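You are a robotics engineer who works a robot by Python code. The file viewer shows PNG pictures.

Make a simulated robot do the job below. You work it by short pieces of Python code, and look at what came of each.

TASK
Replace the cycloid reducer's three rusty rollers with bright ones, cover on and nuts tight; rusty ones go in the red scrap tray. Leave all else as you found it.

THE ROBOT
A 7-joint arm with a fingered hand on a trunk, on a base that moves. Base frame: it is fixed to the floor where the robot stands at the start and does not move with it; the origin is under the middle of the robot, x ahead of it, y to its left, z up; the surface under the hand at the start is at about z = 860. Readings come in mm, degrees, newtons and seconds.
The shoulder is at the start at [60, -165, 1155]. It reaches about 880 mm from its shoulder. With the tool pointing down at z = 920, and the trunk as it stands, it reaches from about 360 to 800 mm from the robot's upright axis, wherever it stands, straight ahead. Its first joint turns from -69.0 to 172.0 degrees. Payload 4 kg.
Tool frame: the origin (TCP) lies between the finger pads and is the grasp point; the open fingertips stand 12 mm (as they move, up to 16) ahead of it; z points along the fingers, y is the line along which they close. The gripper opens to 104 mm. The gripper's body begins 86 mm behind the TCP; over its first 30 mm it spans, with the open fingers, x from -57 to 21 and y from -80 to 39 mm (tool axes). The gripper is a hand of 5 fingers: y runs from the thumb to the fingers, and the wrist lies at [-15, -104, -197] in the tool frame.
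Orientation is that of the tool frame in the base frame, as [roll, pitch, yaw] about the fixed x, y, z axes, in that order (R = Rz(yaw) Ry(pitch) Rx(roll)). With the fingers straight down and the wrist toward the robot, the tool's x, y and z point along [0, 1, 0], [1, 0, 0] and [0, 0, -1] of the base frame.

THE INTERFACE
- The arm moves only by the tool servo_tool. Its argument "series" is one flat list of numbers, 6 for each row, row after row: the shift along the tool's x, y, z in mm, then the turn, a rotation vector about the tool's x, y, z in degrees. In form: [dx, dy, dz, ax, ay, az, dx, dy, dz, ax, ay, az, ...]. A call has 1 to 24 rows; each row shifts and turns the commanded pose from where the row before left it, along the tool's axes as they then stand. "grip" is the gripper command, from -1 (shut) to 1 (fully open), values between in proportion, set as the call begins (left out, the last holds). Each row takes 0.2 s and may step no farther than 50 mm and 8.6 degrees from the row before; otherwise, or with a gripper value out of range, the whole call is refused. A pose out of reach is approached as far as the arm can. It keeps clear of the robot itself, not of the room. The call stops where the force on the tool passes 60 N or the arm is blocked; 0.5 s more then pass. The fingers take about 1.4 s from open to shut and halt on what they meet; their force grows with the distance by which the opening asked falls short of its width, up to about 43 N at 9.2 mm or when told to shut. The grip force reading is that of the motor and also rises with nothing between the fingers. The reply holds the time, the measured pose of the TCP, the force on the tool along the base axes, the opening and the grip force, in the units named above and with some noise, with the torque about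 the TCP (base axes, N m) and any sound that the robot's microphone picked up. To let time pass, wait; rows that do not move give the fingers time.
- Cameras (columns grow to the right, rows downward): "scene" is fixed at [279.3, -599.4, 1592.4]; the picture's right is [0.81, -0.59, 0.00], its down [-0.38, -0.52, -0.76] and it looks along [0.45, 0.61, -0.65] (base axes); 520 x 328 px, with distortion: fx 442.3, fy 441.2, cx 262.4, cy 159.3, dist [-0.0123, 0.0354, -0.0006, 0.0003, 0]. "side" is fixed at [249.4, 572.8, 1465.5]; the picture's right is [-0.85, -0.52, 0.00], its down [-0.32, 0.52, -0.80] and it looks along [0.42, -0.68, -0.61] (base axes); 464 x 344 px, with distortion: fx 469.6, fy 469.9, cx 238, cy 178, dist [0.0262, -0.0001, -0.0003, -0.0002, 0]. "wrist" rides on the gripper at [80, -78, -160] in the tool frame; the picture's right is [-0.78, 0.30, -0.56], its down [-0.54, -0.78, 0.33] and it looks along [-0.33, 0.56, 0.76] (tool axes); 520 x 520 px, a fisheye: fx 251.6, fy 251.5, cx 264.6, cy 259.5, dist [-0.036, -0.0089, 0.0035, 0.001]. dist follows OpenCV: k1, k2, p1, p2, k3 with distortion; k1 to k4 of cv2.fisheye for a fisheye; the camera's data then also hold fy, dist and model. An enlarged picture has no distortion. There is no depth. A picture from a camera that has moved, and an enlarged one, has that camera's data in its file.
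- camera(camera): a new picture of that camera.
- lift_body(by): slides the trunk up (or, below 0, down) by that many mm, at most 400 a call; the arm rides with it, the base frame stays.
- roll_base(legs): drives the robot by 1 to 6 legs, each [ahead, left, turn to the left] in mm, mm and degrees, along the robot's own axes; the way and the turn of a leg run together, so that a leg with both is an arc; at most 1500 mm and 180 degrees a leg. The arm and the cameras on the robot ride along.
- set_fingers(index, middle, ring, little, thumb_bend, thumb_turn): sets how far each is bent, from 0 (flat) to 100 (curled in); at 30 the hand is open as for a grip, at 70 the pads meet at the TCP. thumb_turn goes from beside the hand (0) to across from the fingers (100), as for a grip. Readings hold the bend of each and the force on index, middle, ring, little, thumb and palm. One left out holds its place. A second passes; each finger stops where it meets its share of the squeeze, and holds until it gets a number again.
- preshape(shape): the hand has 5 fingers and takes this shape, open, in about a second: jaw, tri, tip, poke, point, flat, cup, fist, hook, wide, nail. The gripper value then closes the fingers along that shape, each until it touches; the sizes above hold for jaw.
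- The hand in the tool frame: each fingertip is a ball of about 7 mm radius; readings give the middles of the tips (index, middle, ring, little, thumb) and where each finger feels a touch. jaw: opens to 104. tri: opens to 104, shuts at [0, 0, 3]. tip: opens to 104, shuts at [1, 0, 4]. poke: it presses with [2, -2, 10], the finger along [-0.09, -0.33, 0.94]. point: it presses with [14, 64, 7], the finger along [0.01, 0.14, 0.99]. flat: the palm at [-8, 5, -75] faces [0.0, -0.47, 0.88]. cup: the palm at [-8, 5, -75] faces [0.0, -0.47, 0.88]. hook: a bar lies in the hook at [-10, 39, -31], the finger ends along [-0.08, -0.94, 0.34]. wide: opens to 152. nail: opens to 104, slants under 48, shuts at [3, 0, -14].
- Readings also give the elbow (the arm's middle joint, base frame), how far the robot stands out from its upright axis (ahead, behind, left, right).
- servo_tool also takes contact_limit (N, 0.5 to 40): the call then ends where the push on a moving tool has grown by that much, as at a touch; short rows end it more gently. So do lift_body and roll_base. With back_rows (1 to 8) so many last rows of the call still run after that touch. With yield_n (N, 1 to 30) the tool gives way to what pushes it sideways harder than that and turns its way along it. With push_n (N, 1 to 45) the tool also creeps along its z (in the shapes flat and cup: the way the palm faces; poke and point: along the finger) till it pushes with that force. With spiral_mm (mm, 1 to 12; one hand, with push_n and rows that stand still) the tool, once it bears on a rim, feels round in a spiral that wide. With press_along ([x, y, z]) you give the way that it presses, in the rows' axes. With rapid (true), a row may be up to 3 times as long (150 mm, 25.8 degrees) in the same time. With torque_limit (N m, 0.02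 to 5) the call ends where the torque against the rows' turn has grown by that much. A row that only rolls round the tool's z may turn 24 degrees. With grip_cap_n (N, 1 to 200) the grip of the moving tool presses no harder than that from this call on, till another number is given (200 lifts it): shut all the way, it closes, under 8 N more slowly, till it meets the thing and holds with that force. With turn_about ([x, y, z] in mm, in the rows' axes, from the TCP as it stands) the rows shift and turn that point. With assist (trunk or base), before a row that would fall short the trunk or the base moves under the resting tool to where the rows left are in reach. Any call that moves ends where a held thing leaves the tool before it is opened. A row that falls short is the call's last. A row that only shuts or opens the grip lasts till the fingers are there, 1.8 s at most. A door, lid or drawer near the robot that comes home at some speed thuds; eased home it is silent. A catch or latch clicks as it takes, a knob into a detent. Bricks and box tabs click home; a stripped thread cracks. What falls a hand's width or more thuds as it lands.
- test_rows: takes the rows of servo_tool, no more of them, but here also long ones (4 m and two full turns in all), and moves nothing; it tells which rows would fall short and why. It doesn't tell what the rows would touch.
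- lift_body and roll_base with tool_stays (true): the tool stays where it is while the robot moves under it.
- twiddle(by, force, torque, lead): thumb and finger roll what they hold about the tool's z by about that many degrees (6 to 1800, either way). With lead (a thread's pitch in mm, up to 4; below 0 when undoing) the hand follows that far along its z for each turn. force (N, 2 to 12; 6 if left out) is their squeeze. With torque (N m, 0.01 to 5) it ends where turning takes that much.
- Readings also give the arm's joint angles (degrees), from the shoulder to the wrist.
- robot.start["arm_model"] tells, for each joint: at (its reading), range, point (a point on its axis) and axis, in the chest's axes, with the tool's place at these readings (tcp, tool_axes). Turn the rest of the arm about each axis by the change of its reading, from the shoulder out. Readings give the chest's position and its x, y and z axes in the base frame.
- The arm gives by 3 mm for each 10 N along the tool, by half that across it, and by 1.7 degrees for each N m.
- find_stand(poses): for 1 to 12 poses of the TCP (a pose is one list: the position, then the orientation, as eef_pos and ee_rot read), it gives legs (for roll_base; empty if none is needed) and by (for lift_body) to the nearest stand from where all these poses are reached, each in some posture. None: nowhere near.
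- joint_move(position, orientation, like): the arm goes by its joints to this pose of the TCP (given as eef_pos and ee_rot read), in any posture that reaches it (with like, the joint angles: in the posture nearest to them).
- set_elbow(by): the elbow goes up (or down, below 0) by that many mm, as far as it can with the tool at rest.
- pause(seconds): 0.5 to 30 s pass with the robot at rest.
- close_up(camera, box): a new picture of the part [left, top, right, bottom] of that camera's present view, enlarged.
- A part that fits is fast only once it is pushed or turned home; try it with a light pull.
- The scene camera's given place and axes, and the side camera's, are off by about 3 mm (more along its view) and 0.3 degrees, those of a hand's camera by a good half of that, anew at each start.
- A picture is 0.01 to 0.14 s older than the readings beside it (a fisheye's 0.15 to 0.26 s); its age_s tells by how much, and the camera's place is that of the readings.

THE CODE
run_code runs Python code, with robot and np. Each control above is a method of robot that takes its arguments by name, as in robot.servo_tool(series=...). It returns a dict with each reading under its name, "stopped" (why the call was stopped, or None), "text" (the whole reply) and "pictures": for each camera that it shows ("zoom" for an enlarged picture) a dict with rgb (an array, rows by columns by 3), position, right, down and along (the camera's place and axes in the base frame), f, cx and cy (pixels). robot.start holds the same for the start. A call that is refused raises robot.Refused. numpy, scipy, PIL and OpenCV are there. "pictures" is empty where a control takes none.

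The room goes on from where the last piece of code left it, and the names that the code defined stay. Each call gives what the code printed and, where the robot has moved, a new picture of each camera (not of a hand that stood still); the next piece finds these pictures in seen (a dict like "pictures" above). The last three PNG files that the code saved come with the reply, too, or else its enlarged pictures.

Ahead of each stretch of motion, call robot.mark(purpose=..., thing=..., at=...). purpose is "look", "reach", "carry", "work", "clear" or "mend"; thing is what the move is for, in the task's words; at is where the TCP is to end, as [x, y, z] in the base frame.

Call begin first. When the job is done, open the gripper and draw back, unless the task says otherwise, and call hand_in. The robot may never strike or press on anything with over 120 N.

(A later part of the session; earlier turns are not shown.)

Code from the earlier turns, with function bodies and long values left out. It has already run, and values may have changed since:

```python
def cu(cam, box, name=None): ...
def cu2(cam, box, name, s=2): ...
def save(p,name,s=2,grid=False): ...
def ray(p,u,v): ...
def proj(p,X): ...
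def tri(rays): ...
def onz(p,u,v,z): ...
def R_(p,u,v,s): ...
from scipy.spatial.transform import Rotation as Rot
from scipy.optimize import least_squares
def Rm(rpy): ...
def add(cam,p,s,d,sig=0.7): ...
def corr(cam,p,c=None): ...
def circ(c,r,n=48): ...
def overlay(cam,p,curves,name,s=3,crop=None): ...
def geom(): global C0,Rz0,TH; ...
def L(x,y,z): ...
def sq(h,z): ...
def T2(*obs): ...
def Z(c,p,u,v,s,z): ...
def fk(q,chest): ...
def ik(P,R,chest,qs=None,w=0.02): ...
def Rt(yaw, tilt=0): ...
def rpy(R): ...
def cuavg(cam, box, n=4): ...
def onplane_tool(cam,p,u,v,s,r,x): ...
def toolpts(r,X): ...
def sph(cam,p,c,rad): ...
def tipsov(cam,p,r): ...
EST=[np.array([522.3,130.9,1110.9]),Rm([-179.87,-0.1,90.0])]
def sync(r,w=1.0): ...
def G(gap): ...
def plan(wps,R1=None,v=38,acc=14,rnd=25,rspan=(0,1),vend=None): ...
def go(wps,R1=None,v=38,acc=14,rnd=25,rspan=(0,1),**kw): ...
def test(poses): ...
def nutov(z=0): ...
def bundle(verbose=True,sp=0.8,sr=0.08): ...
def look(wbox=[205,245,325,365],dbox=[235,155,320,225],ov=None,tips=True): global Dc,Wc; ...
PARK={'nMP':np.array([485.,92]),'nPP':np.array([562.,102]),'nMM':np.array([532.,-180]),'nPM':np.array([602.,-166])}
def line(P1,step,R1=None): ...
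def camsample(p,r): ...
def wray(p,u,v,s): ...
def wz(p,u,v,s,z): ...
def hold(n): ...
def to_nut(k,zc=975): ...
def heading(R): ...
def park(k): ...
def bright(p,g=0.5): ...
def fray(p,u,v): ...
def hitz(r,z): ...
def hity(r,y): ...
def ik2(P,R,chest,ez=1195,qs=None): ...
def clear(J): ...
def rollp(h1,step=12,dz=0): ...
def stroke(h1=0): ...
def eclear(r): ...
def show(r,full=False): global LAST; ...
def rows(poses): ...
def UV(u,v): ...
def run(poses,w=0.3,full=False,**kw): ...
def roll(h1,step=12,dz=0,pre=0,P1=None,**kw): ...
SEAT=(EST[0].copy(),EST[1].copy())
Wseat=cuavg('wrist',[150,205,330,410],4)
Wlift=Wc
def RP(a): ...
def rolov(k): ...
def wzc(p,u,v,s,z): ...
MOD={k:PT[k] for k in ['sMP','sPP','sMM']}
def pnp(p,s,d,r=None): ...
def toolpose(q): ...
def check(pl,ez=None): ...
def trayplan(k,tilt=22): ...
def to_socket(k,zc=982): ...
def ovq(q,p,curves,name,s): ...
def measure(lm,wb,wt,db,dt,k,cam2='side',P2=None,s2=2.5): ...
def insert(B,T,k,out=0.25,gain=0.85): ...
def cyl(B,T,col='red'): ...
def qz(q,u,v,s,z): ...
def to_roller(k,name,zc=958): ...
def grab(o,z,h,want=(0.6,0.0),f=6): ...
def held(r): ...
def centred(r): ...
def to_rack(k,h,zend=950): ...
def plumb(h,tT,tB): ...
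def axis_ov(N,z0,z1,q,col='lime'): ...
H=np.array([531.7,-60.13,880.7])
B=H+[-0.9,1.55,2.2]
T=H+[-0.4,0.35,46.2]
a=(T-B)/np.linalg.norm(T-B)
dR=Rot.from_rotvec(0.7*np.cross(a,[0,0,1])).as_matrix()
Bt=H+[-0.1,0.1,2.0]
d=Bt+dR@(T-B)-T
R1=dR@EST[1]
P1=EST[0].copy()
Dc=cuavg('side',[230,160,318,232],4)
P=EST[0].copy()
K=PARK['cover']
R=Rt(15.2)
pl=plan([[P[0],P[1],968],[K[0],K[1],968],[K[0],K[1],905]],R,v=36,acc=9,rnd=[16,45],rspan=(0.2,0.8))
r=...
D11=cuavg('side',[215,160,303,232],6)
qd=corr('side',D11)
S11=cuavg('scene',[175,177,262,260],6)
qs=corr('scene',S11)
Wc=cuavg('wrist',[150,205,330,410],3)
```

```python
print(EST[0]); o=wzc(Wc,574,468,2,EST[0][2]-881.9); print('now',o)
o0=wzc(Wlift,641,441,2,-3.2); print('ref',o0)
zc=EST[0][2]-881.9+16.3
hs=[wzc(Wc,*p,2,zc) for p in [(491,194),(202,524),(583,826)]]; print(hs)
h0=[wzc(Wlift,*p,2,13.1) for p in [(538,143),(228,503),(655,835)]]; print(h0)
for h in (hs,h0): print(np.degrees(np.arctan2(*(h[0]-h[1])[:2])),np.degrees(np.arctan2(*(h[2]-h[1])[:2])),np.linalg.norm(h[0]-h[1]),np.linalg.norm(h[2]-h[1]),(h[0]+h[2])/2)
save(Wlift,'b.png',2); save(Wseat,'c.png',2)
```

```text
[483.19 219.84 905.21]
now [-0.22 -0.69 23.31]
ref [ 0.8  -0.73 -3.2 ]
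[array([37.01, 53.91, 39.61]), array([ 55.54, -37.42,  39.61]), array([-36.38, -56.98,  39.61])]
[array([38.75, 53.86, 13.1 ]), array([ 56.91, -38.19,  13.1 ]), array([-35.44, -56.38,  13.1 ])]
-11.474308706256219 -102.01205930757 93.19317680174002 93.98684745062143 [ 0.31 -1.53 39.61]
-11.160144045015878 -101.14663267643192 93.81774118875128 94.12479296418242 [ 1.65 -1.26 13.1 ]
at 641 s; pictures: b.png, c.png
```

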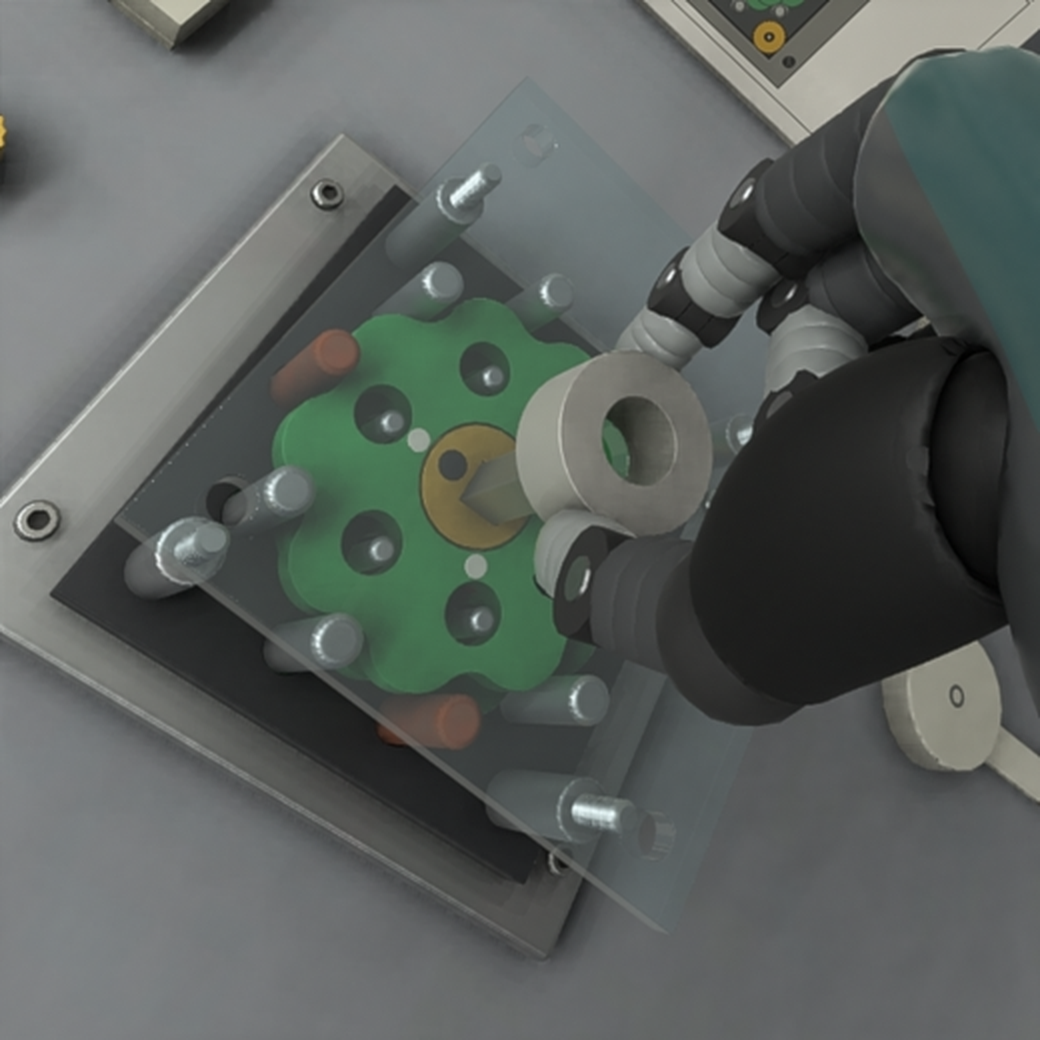

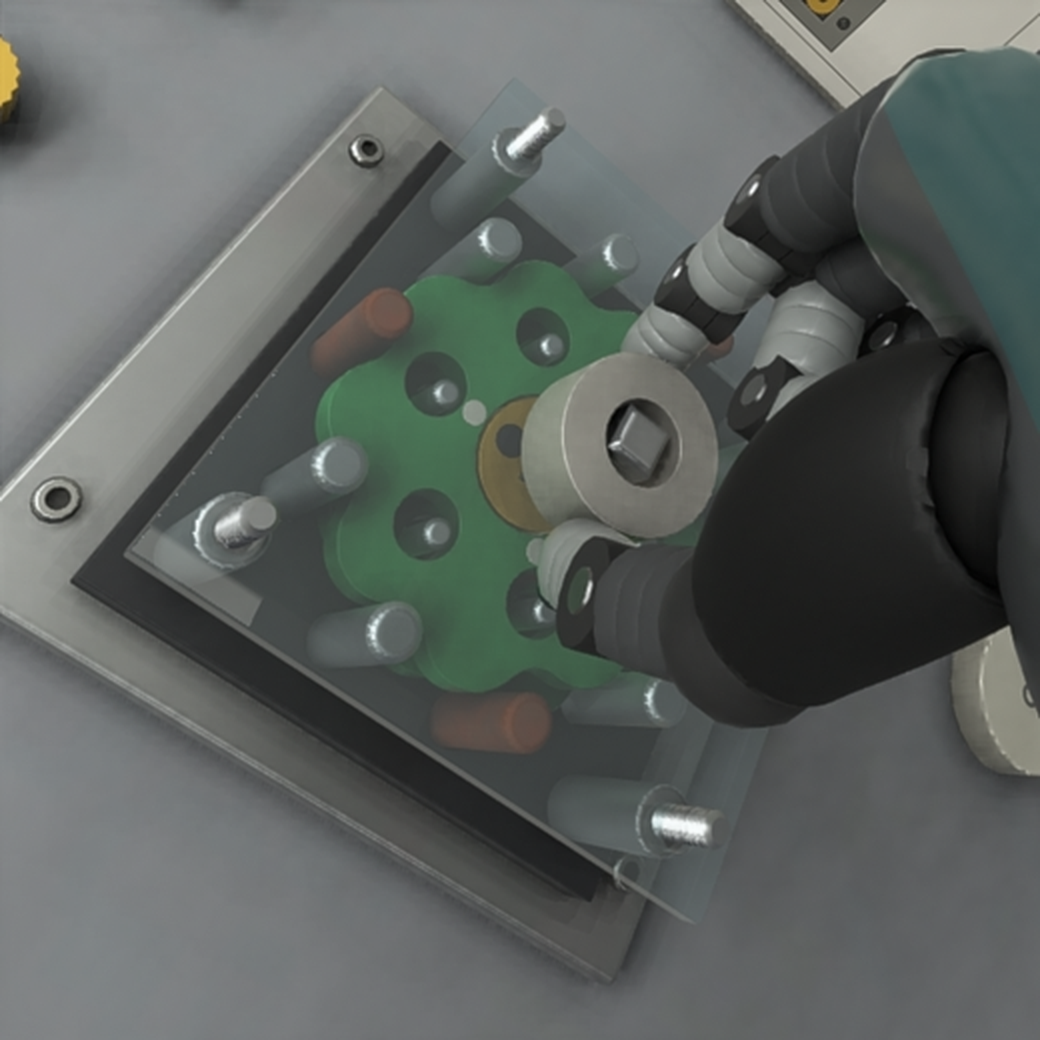

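```python
T=EST[0]+EST[1]@[-0.22-0.5,0,0]; T[2]=878.8
r=run(hold(2)+plan([T],Rt(15.2),v=6,acc=3),grip=G(50),contact_limit=4,w=0.15)
if not r['stopped']:
    r=run(hold(1),grip=-1,grip_cap_n=12,w=0.15); print(r['fingertips'],r.get('touch'),r['finger forces'])
    if held(r):
        robot.mark(purpose='carry',thing='cover back on the reducer',at=[float(x) for x in SEAT])
        P=EST[0].copy(); r=run([(P+[0,0,z],EST[1].copy()) for z in (2,6,12,20,26,28)],w=0.15); print(r['fingertips'],r.get('touch'),r['finger forces'])
Wc=cuavg('wrist',[150,205,330,410],3); save(Wc,'a.png',2)
Dc=cuavg('side',[175,262,290,344],3); save(Dc,'b.png',2.5)
```

```text
t 644.6 pos [483.7, 218.7, 878.2] rot [179.9, 0.0, 105.1] F [-0.7, 0.4, -0.2] T [0.04, 0.0, -0.01] gap 49.6 ff 0.0 0.0 clr 295 stop None []
    err [ 0.32 -0.44 -0.6 ] [ 0.03 -0.1  -0.1 ]
t 646.1 pos [483.8, 219.0, 877.8] rot [179.9, 0.0, 105.1] F [-1.6, -0.7, -0.6] T [0.02, 0.01, 0.03] gap 28.1 ff 9.0 9.1 clr 295 stop None []
    err [ 0.37 -0.08 -0.91] [ 0.02 -0.08 -0.08]
[[-0.6, 19.0, 3.3], [-9.9, -3.9, -49.8], [-25.5, -7.0, -57.8], [-35.3, -8.0, -63.5], [-0.4, -20.9, 3.3]] [[-0.8, 15.7, 4.1], None, None, None, [1.2, -15.7, 2.9]] [9.0, 0.1, 0.0, 0.0, 9.1, 0.0]
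Traceback (most recent call last):
  File "code106", line 6, in <module>
    robot.mark(purpose='carry',thing='cover back on the reducer',at=[float(x) for x in SEAT])
                                                                     ~~~~~^^^
TypeError: only length-1 arrays can be converted to Python scalars
at 646 s; pictures: scene, wrist, side
```

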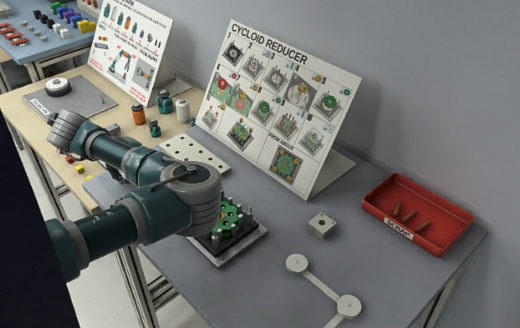

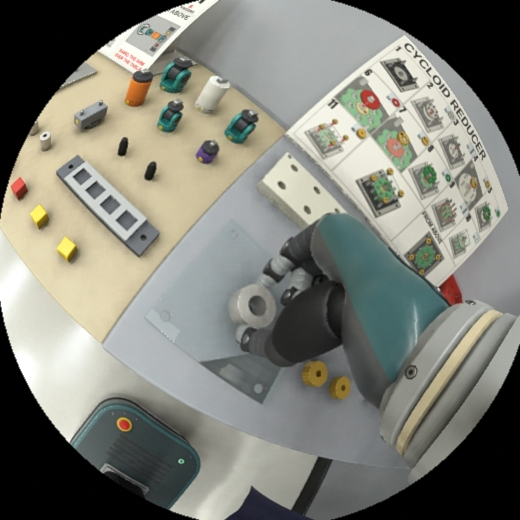

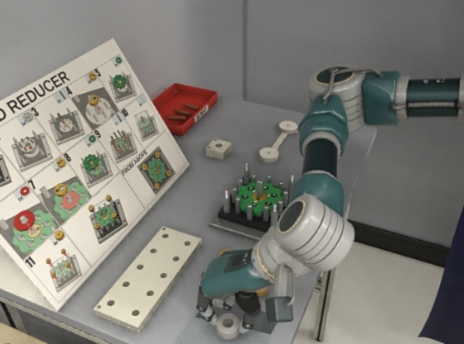

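```python
print(SEAT); SP=np.array(SEAT[0],float)
robot.mark(purpose='carry',thing='cover back on the reducer',at=[float(x) for x in SP])
P=EST[0].copy()
pl=plan([[P[0],P[1],982],[SP[0],SP[1],982],[SP[0],SP[1],960]],Rt(18.8),v=26,acc=5,rnd=[45,16],rspan=(0.2,0.85)); check(pl)
r=run(pl); print(r['fingertips'],r.get('touch'),r['finger forces'])
Wc=cuavg('wrist',[150,205,330,410],4); save(Wc,'a.png',2.5)
Dc=cuavg('side',[210,150,308,232],5); save(Dc,'b.png',3)
Sc=cuavg('scene',[175,177,262,260],5); save(Sc,'c.png',2.5)
```

```text
(array([576.69, -39.05, 934.39]), array([[-0.26,  0.97,  0.  ],
       [ 0.97,  0.26, -0.  ],
       [-0.  ,  0.  , -1.  ]]))
20 rows; clearance [295, 295, 295, 295, 281, 251, 214, 173, 141, 131, 131] max err 0.0 [  71.   44.  -70.  125. -128.   83. -123.]
t 651.2 pos [576.0, -37.5, 961.5] rot [179.8, 0.0, 108.7] F [-0.4, -0.2, -1.0] T [0.0, -0.02, 0.04] gap 25.7 ff 11.0 11.0 clr 129 stop None []
    err [-0.69  1.55  1.5 ] [ 0.06 -0.19 -0.1 ]
[[1.4, 21.0, 3.9], [-8.9, -2.2, -59.3], [-24.4, -3.9, -65.1], [-37.4, -6.4, -70.2], [0.2, -21.3, 2.8]] [[-0.3, 15.8, 4.2], None, None, None, [1.0, -16.4, 2.9]] [11.0, 0.0, 0.0, 0.0, 11.0, 0.0]
at 651 s; pictures: scene, wrist, side, a.png, b.png, c.png
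```

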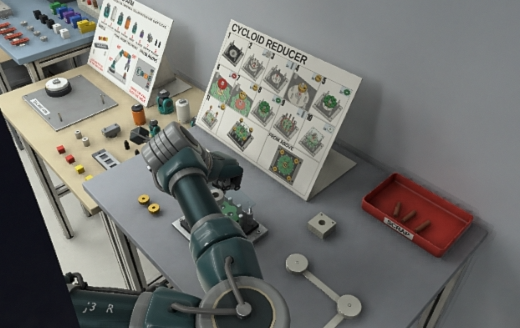

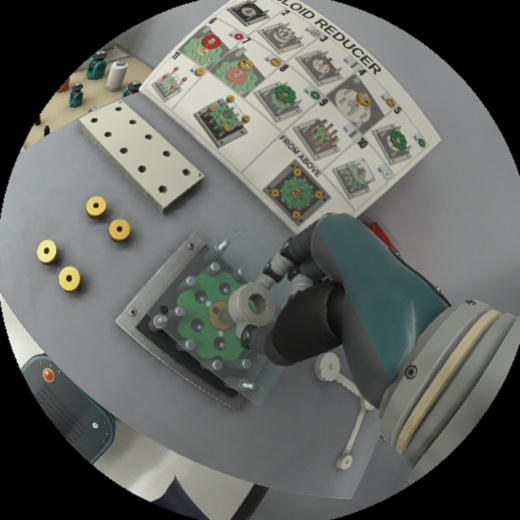

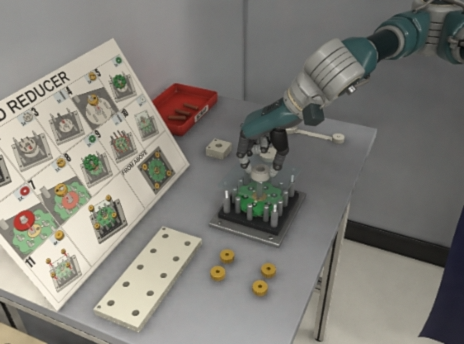

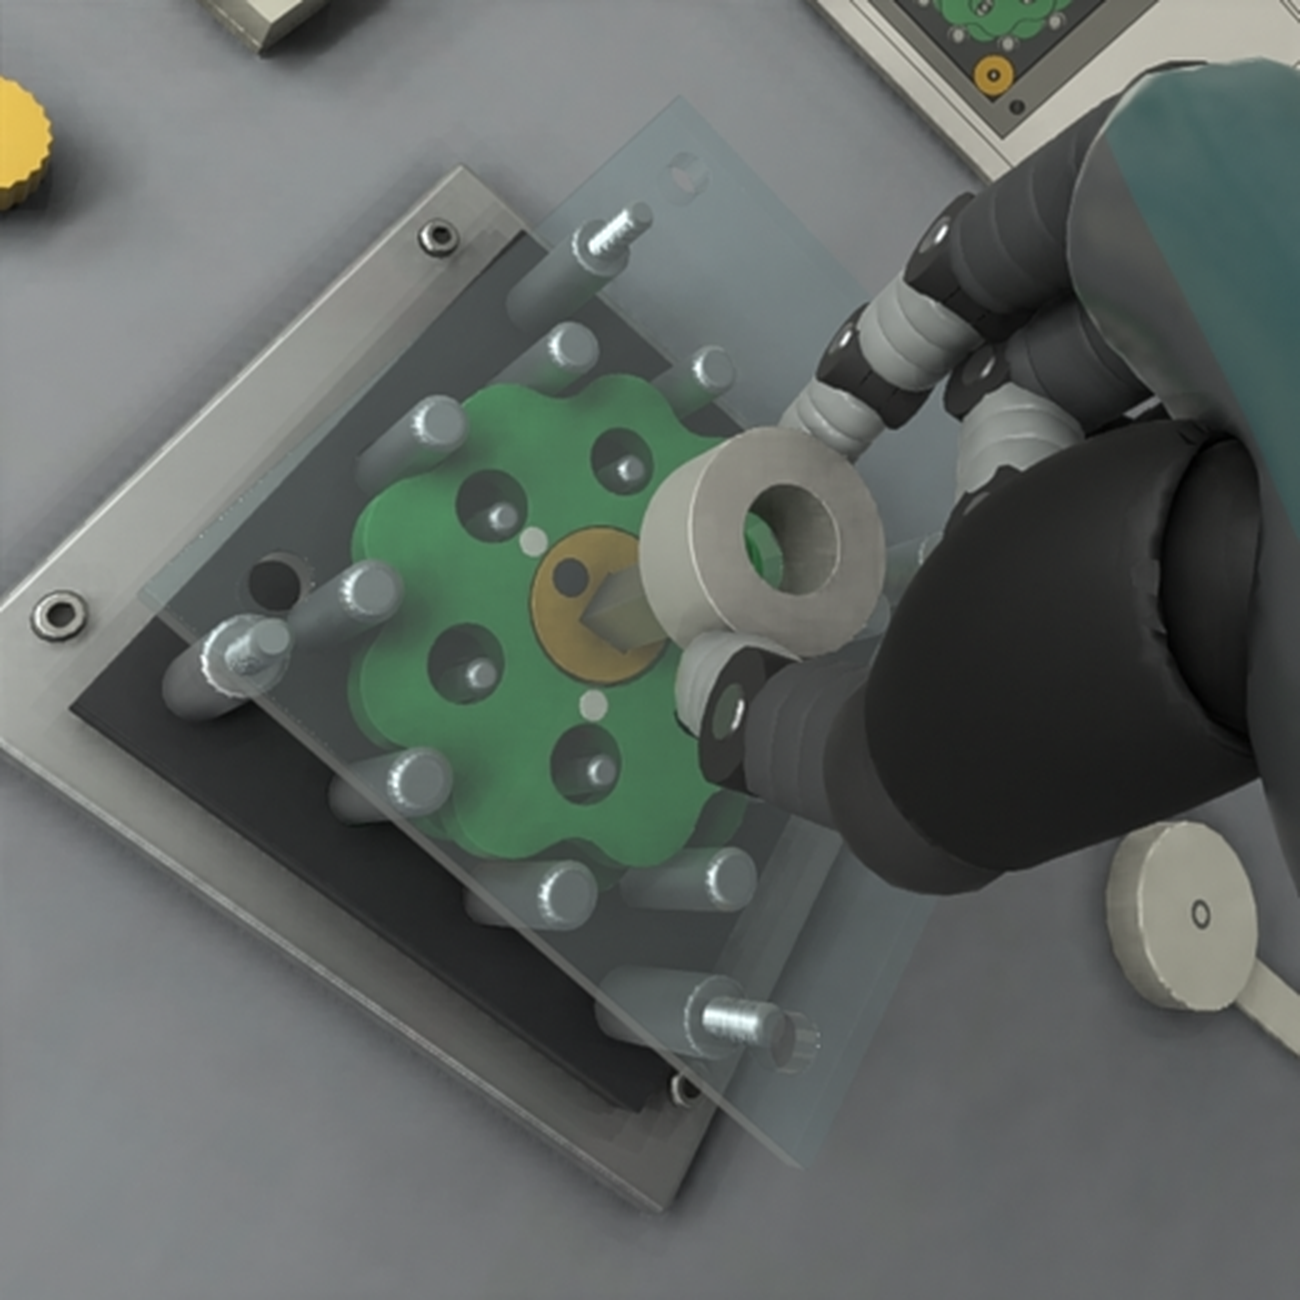

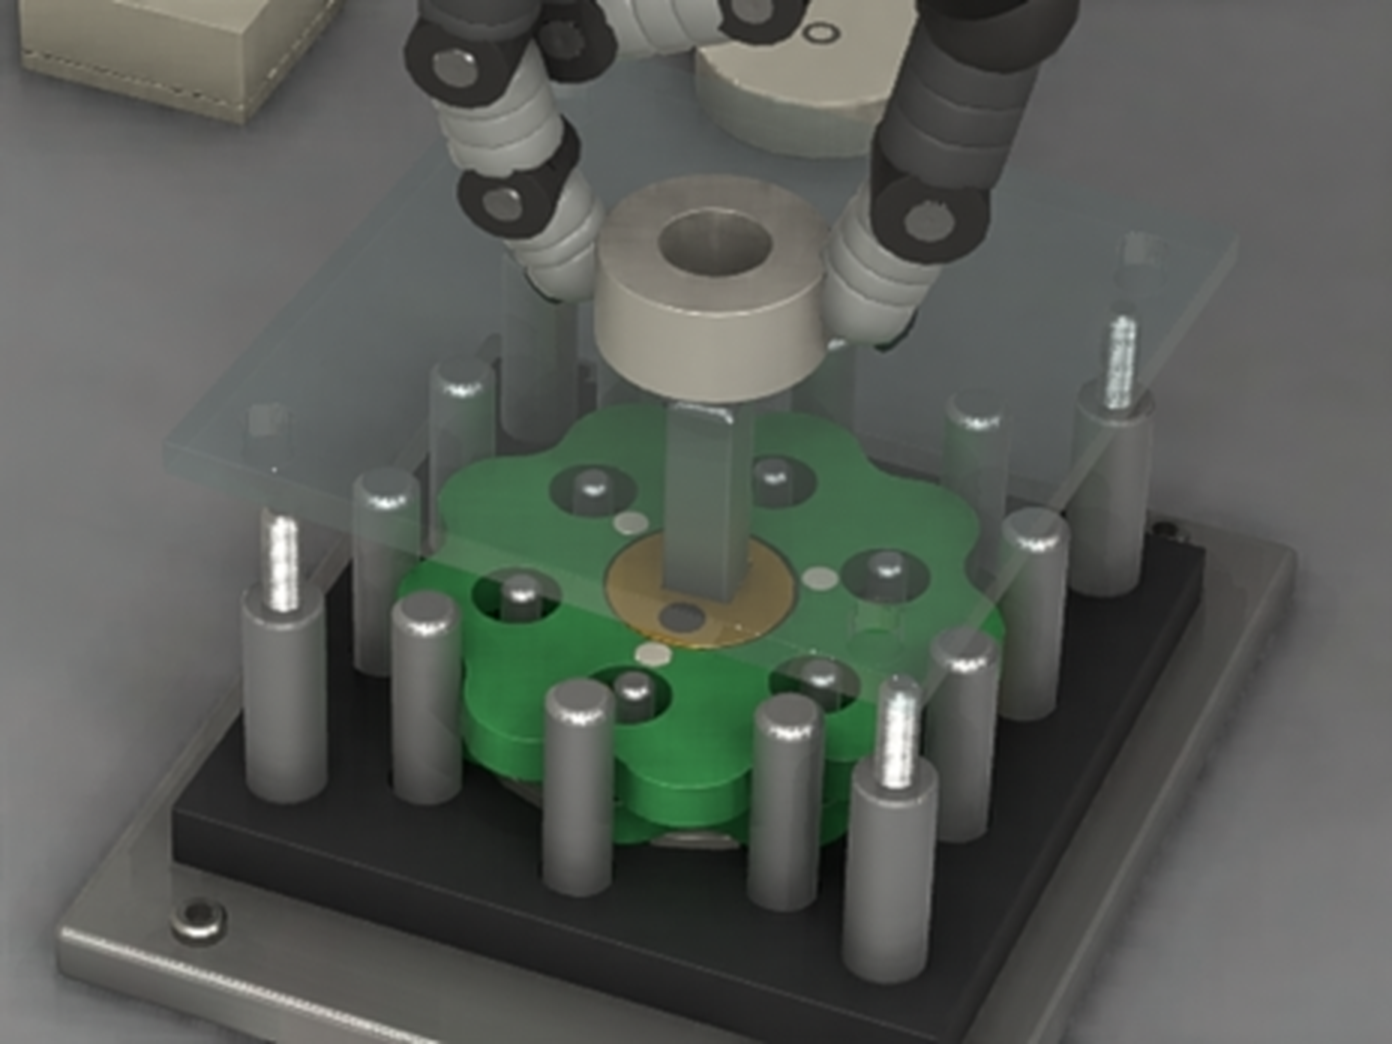

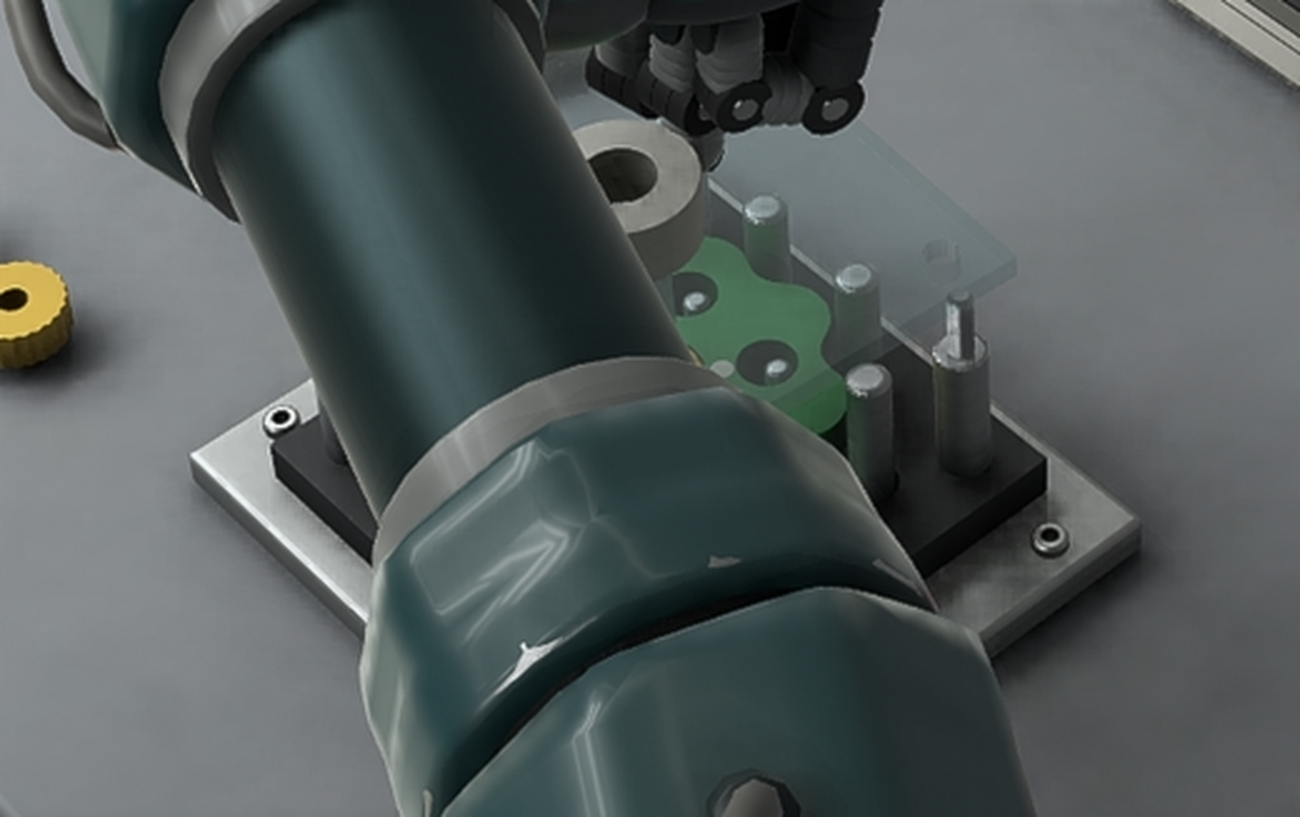

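```python
def cpts(x):
    R=Rot.from_rotvec(np.radians(x[3:6])).as_matrix()@Rm([0,0,TH]); c=x[:3]; e=x[6]
    d={'hub':[0,0,16.3]}
    for k,(a,b) in {'PP':(1,1),'MP':(-1,1),'MM':(-1,-1),'PM':(1,-1)}.items():
        d['h'+k]=[47*a,47*b,-2.8]; d['t'+k]=[47*a,47*b,0]; d['b'+k]=[47*a,47*b,-5.6]; d['c'+k]=[e*a,e*b,0]
    return {k:c+R@np.array(v,float) for k,v in d.items()},R
def fitcover(obs,z0):
    def f(x):
        d,_=cpts(x); out=[]
        for qq,s,o,w in obs:
            X=np.array([d[k] for k in o]); uv=(np.array(list(o.values()))+.5)/s-.5
            out+=list(((proj(qq,X)-uv)*w).ravel())
        return np.array(out)
    so=least_squares(f,np.r_[C0[:2],z0,0,0,0,56],loss='soft_l1',f_scale=0.7); x=so.x; d,R=cpts(x)
    print('centre off',x[:2]-C0[:2],'z top',x[2],'rotvec',x[3:6],'half',x[6],'res',np.round(so.fun,1))
    for k in ['PP','MP','MM','PM']: print(k,d['b'+k]-MOD['t'+k])
    return x
def covov(x):
    d,R=cpts(x); t=np.linspace(0,2*np.pi,33)[:,None]; c=lambda P,r:P+r*(R[:,0]*np.cos(t)+R[:,1]*np.sin(t))
    return [(c(d[a+k],4),'red') for k in ['PP','MP','MM','PM'] for a in 'tb']+[(c(d['hub'],8),'red'),(np.array([d['c'+k] for k in ['PP','MP','MM','PM','PP']]),'red')]
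lm={'sMP':(60,614),'sPP':(440,235),'tPP':(641,213),'tMP':(270,637),'tMM':(768,1027),'r54':(577,345),'r18':(716,366),'r90':(443,419),'r126':(376,588),'r162':(424,779),'r-162':(573,895),'r-126':(736,878)}
q=pnp(Wc,2.5,lm); qd=corr('side',Dc); qs=corr('scene',Sc)
obs=[(q,2.5,{'hub':(791,539),'hPP':(686,179),'hMP':(277,582),'hMM':(791,1043),'cPP':(681,96),'cMP':(145,592),'cMM':(806,1168)},1),
     (qd,3,{'hub':(716,242),'hPP':(268,430),'hMP':(876,628),'hMM':(1139,261),'cPP':(165,441),'cMM':(1238,232)},1),
     (qs,2.5,{'hub':(623,174),'hPM':(941,262),'cPM':(1016,259)},1)]
xc=fitcover(obs,947); print(toolpose(q)[0],EST[0])
ovq(q,Wc,covov(xc),'a.png',2.5); ovq(qd,Dc,covov(xc),'b.png',3); ovq(qs,Sc,covov(xc),'c.png',2.5)
```

```text
pnp [-0.54  0.15  1.71  0.01  0.01  0.1 ] res [ 0.1 -0.5  0.9  0.1  1.1 -1.   1.8  0.3  2.8 -0.5 -0.4  0.   0.8  0.4 -0.8  1.1 -1.1  0.5 -0.9  0.4 -1.8 -0.9 -1.2  0. ]
centre off [-1.22  2.31] z top 947.6597822979427 rotvec [-0.29  0.4  -3.72] half 57.67286260305919 res [ 0.7 -0.5 -1.1  0.2 -0.6  0.5 -3.7 -1.4  0.3 -0.4  0.2 -2.8  0.5 -0.3  0.2 -0.8  0.5  1.3  0.3  0.3  1.2  0.6  0.3 -0.9  0.4 -1.1 -0.8  0.8  1.8  0.4  0.9
 -0.3]
PP [ 2.07 -0.47  8.91]
MP [1.48 5.61 9.6 ]
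MM [-4.59  5.02 10.01]
PM [-4.   -1.05  9.32]
[575.13 -39.69 960.31] [576.48 -38.59 960.45]
at 651 s; pictures: a.png, b.png, c.png
```

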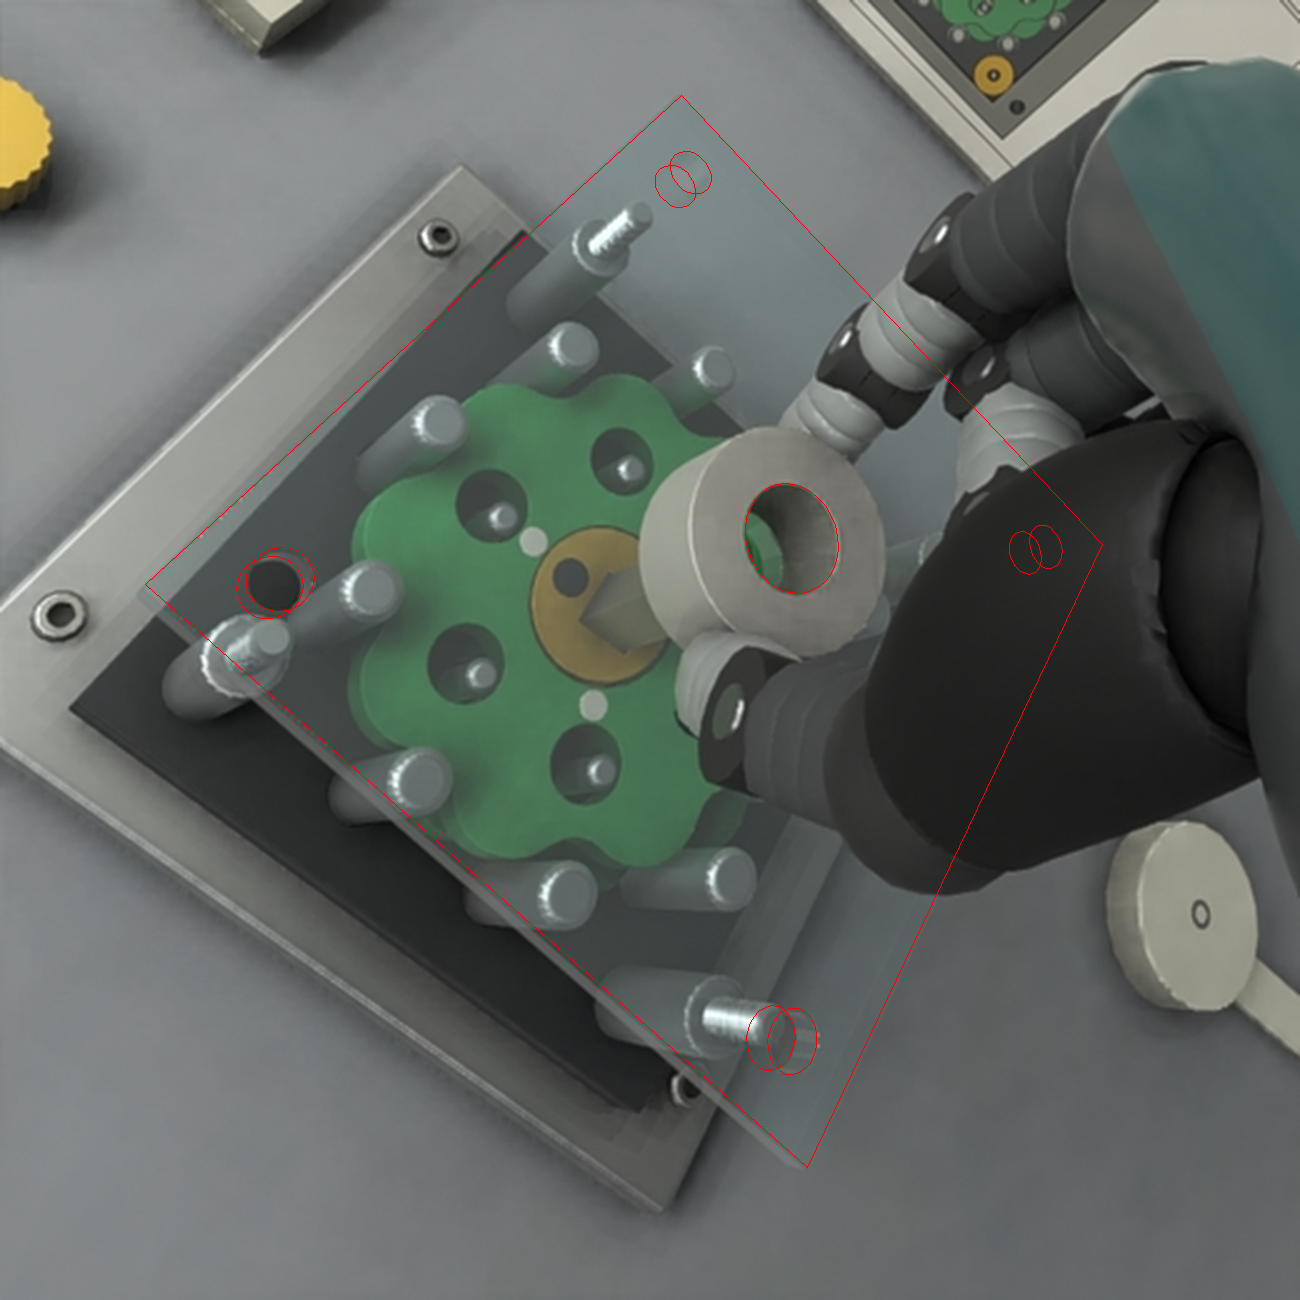

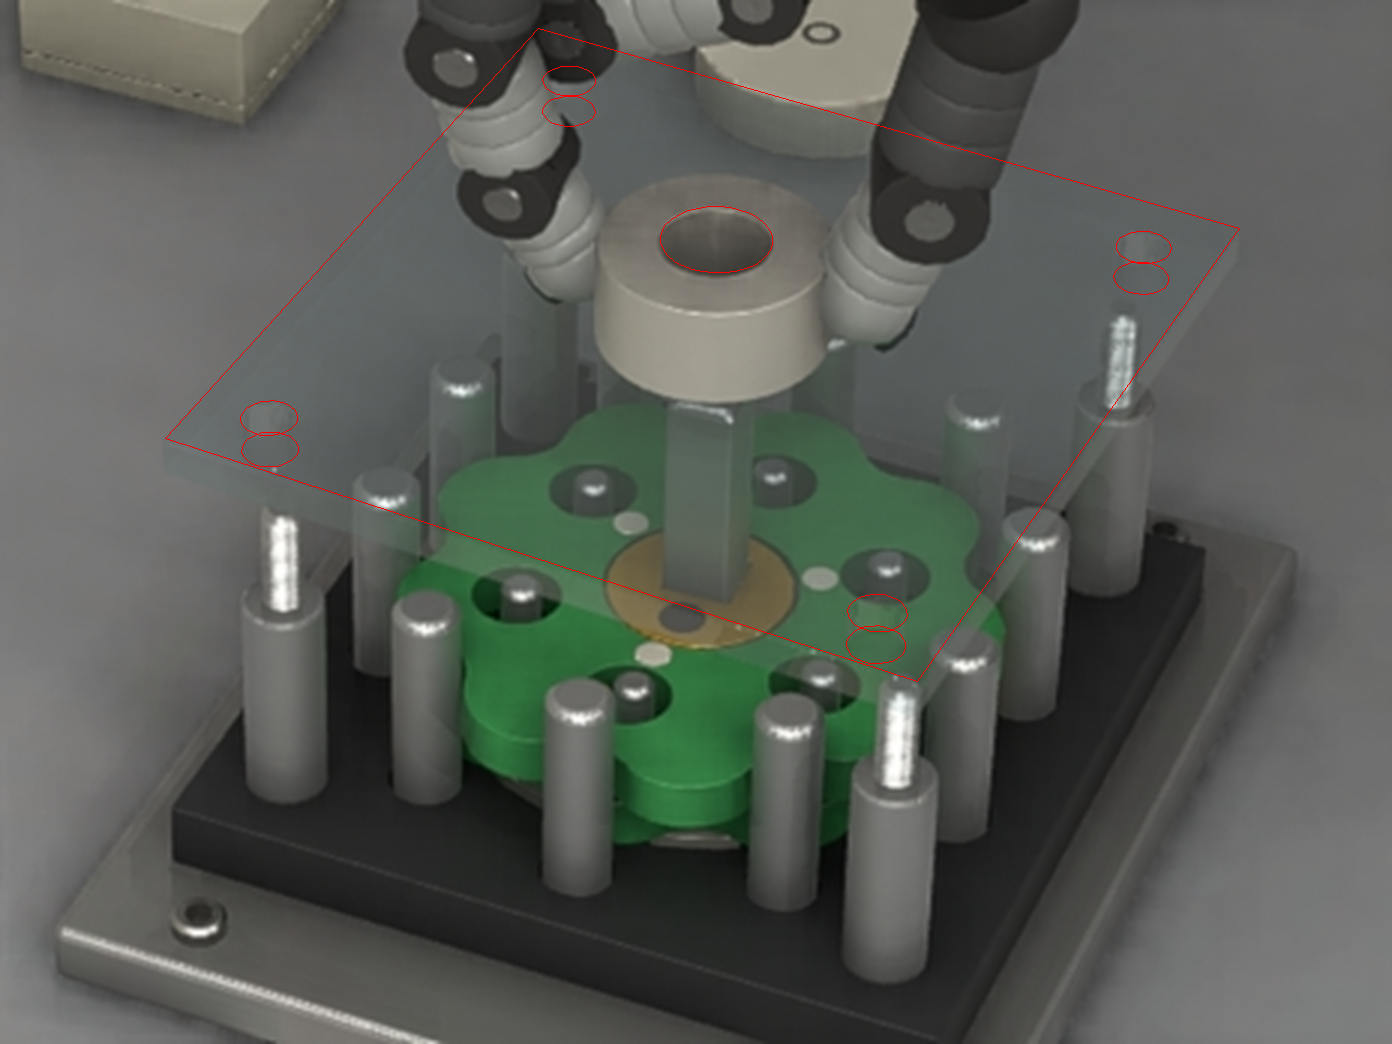

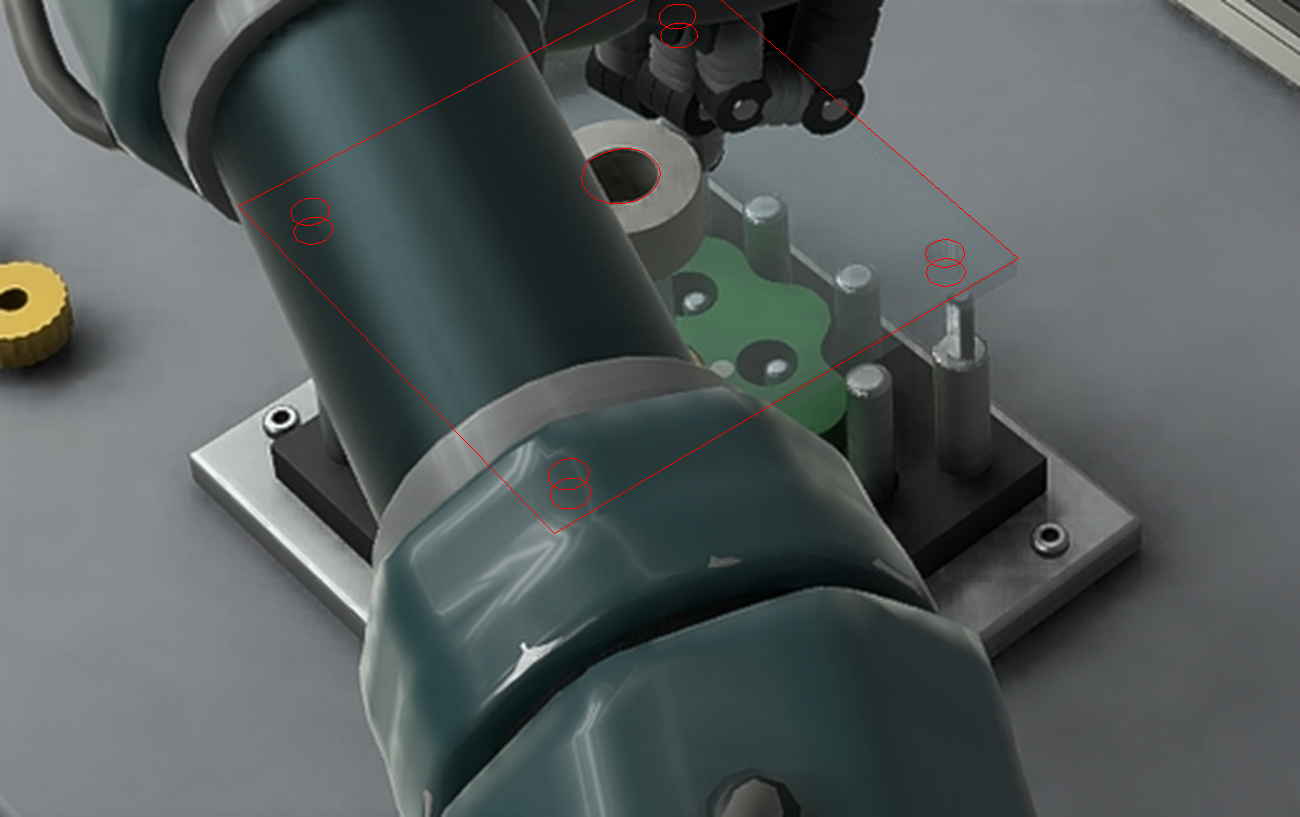

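```python
def covmove(xc,tgt):
    dR=Rot.from_rotvec(-np.radians(xc[3:6])).as_matrix(); Pm=xc[:3]+[0,0,13.0]
    d=np.array(tgt)+dR@(Pm-xc[:3])-Pm
    return EST[0]+d, dR@EST[1]
P1,R1=covmove(xc,np.r_[C0[:2]+[-0.15,0.45],944.5]); print(P1-EST[0])
pl=line(P1,1.2,R1)+[(P1+[0,0,-z],R1) for z in (1.2,2.4,3.6,4.8)]
r=run(pl,contact_limit=2.5,w=0.15); print(r['fingertips'][0],r['fingertips'][4],r['finger forces'])
Wc=cuavg('wrist',[150,205,330,410],4); save(Wc,'a.png',2.5)
Dc=cuavg('side',[210,150,308,232],5); save(Dc,'b.png',3)
Sc=cuavg('scene',[175,177,262,260],5); save(Sc,'c.png',2.5)
```

```text
[ 0.98 -1.92 -3.16]
t 653.1 pos [577.4, -40.6, 953.3] rot [179.4, -0.1, 112.6] F [0.0, -0.2, -1.7] T [-0.01, 0.01, -0.02] gap 25.7 ff 11.1 11.1 clr 120 stop None []
    err [-0.06 -0.09  0.81] [-0.01 -0.07  0.11]
[1.4, 21.0, 3.9] [0.2, -21.3, 2.8] [11.1, 0.0, 0.0, 0.0, 11.1, 0.1]
at 653 s; pictures: scene, wrist, side, a.png, b.png, c.png
```

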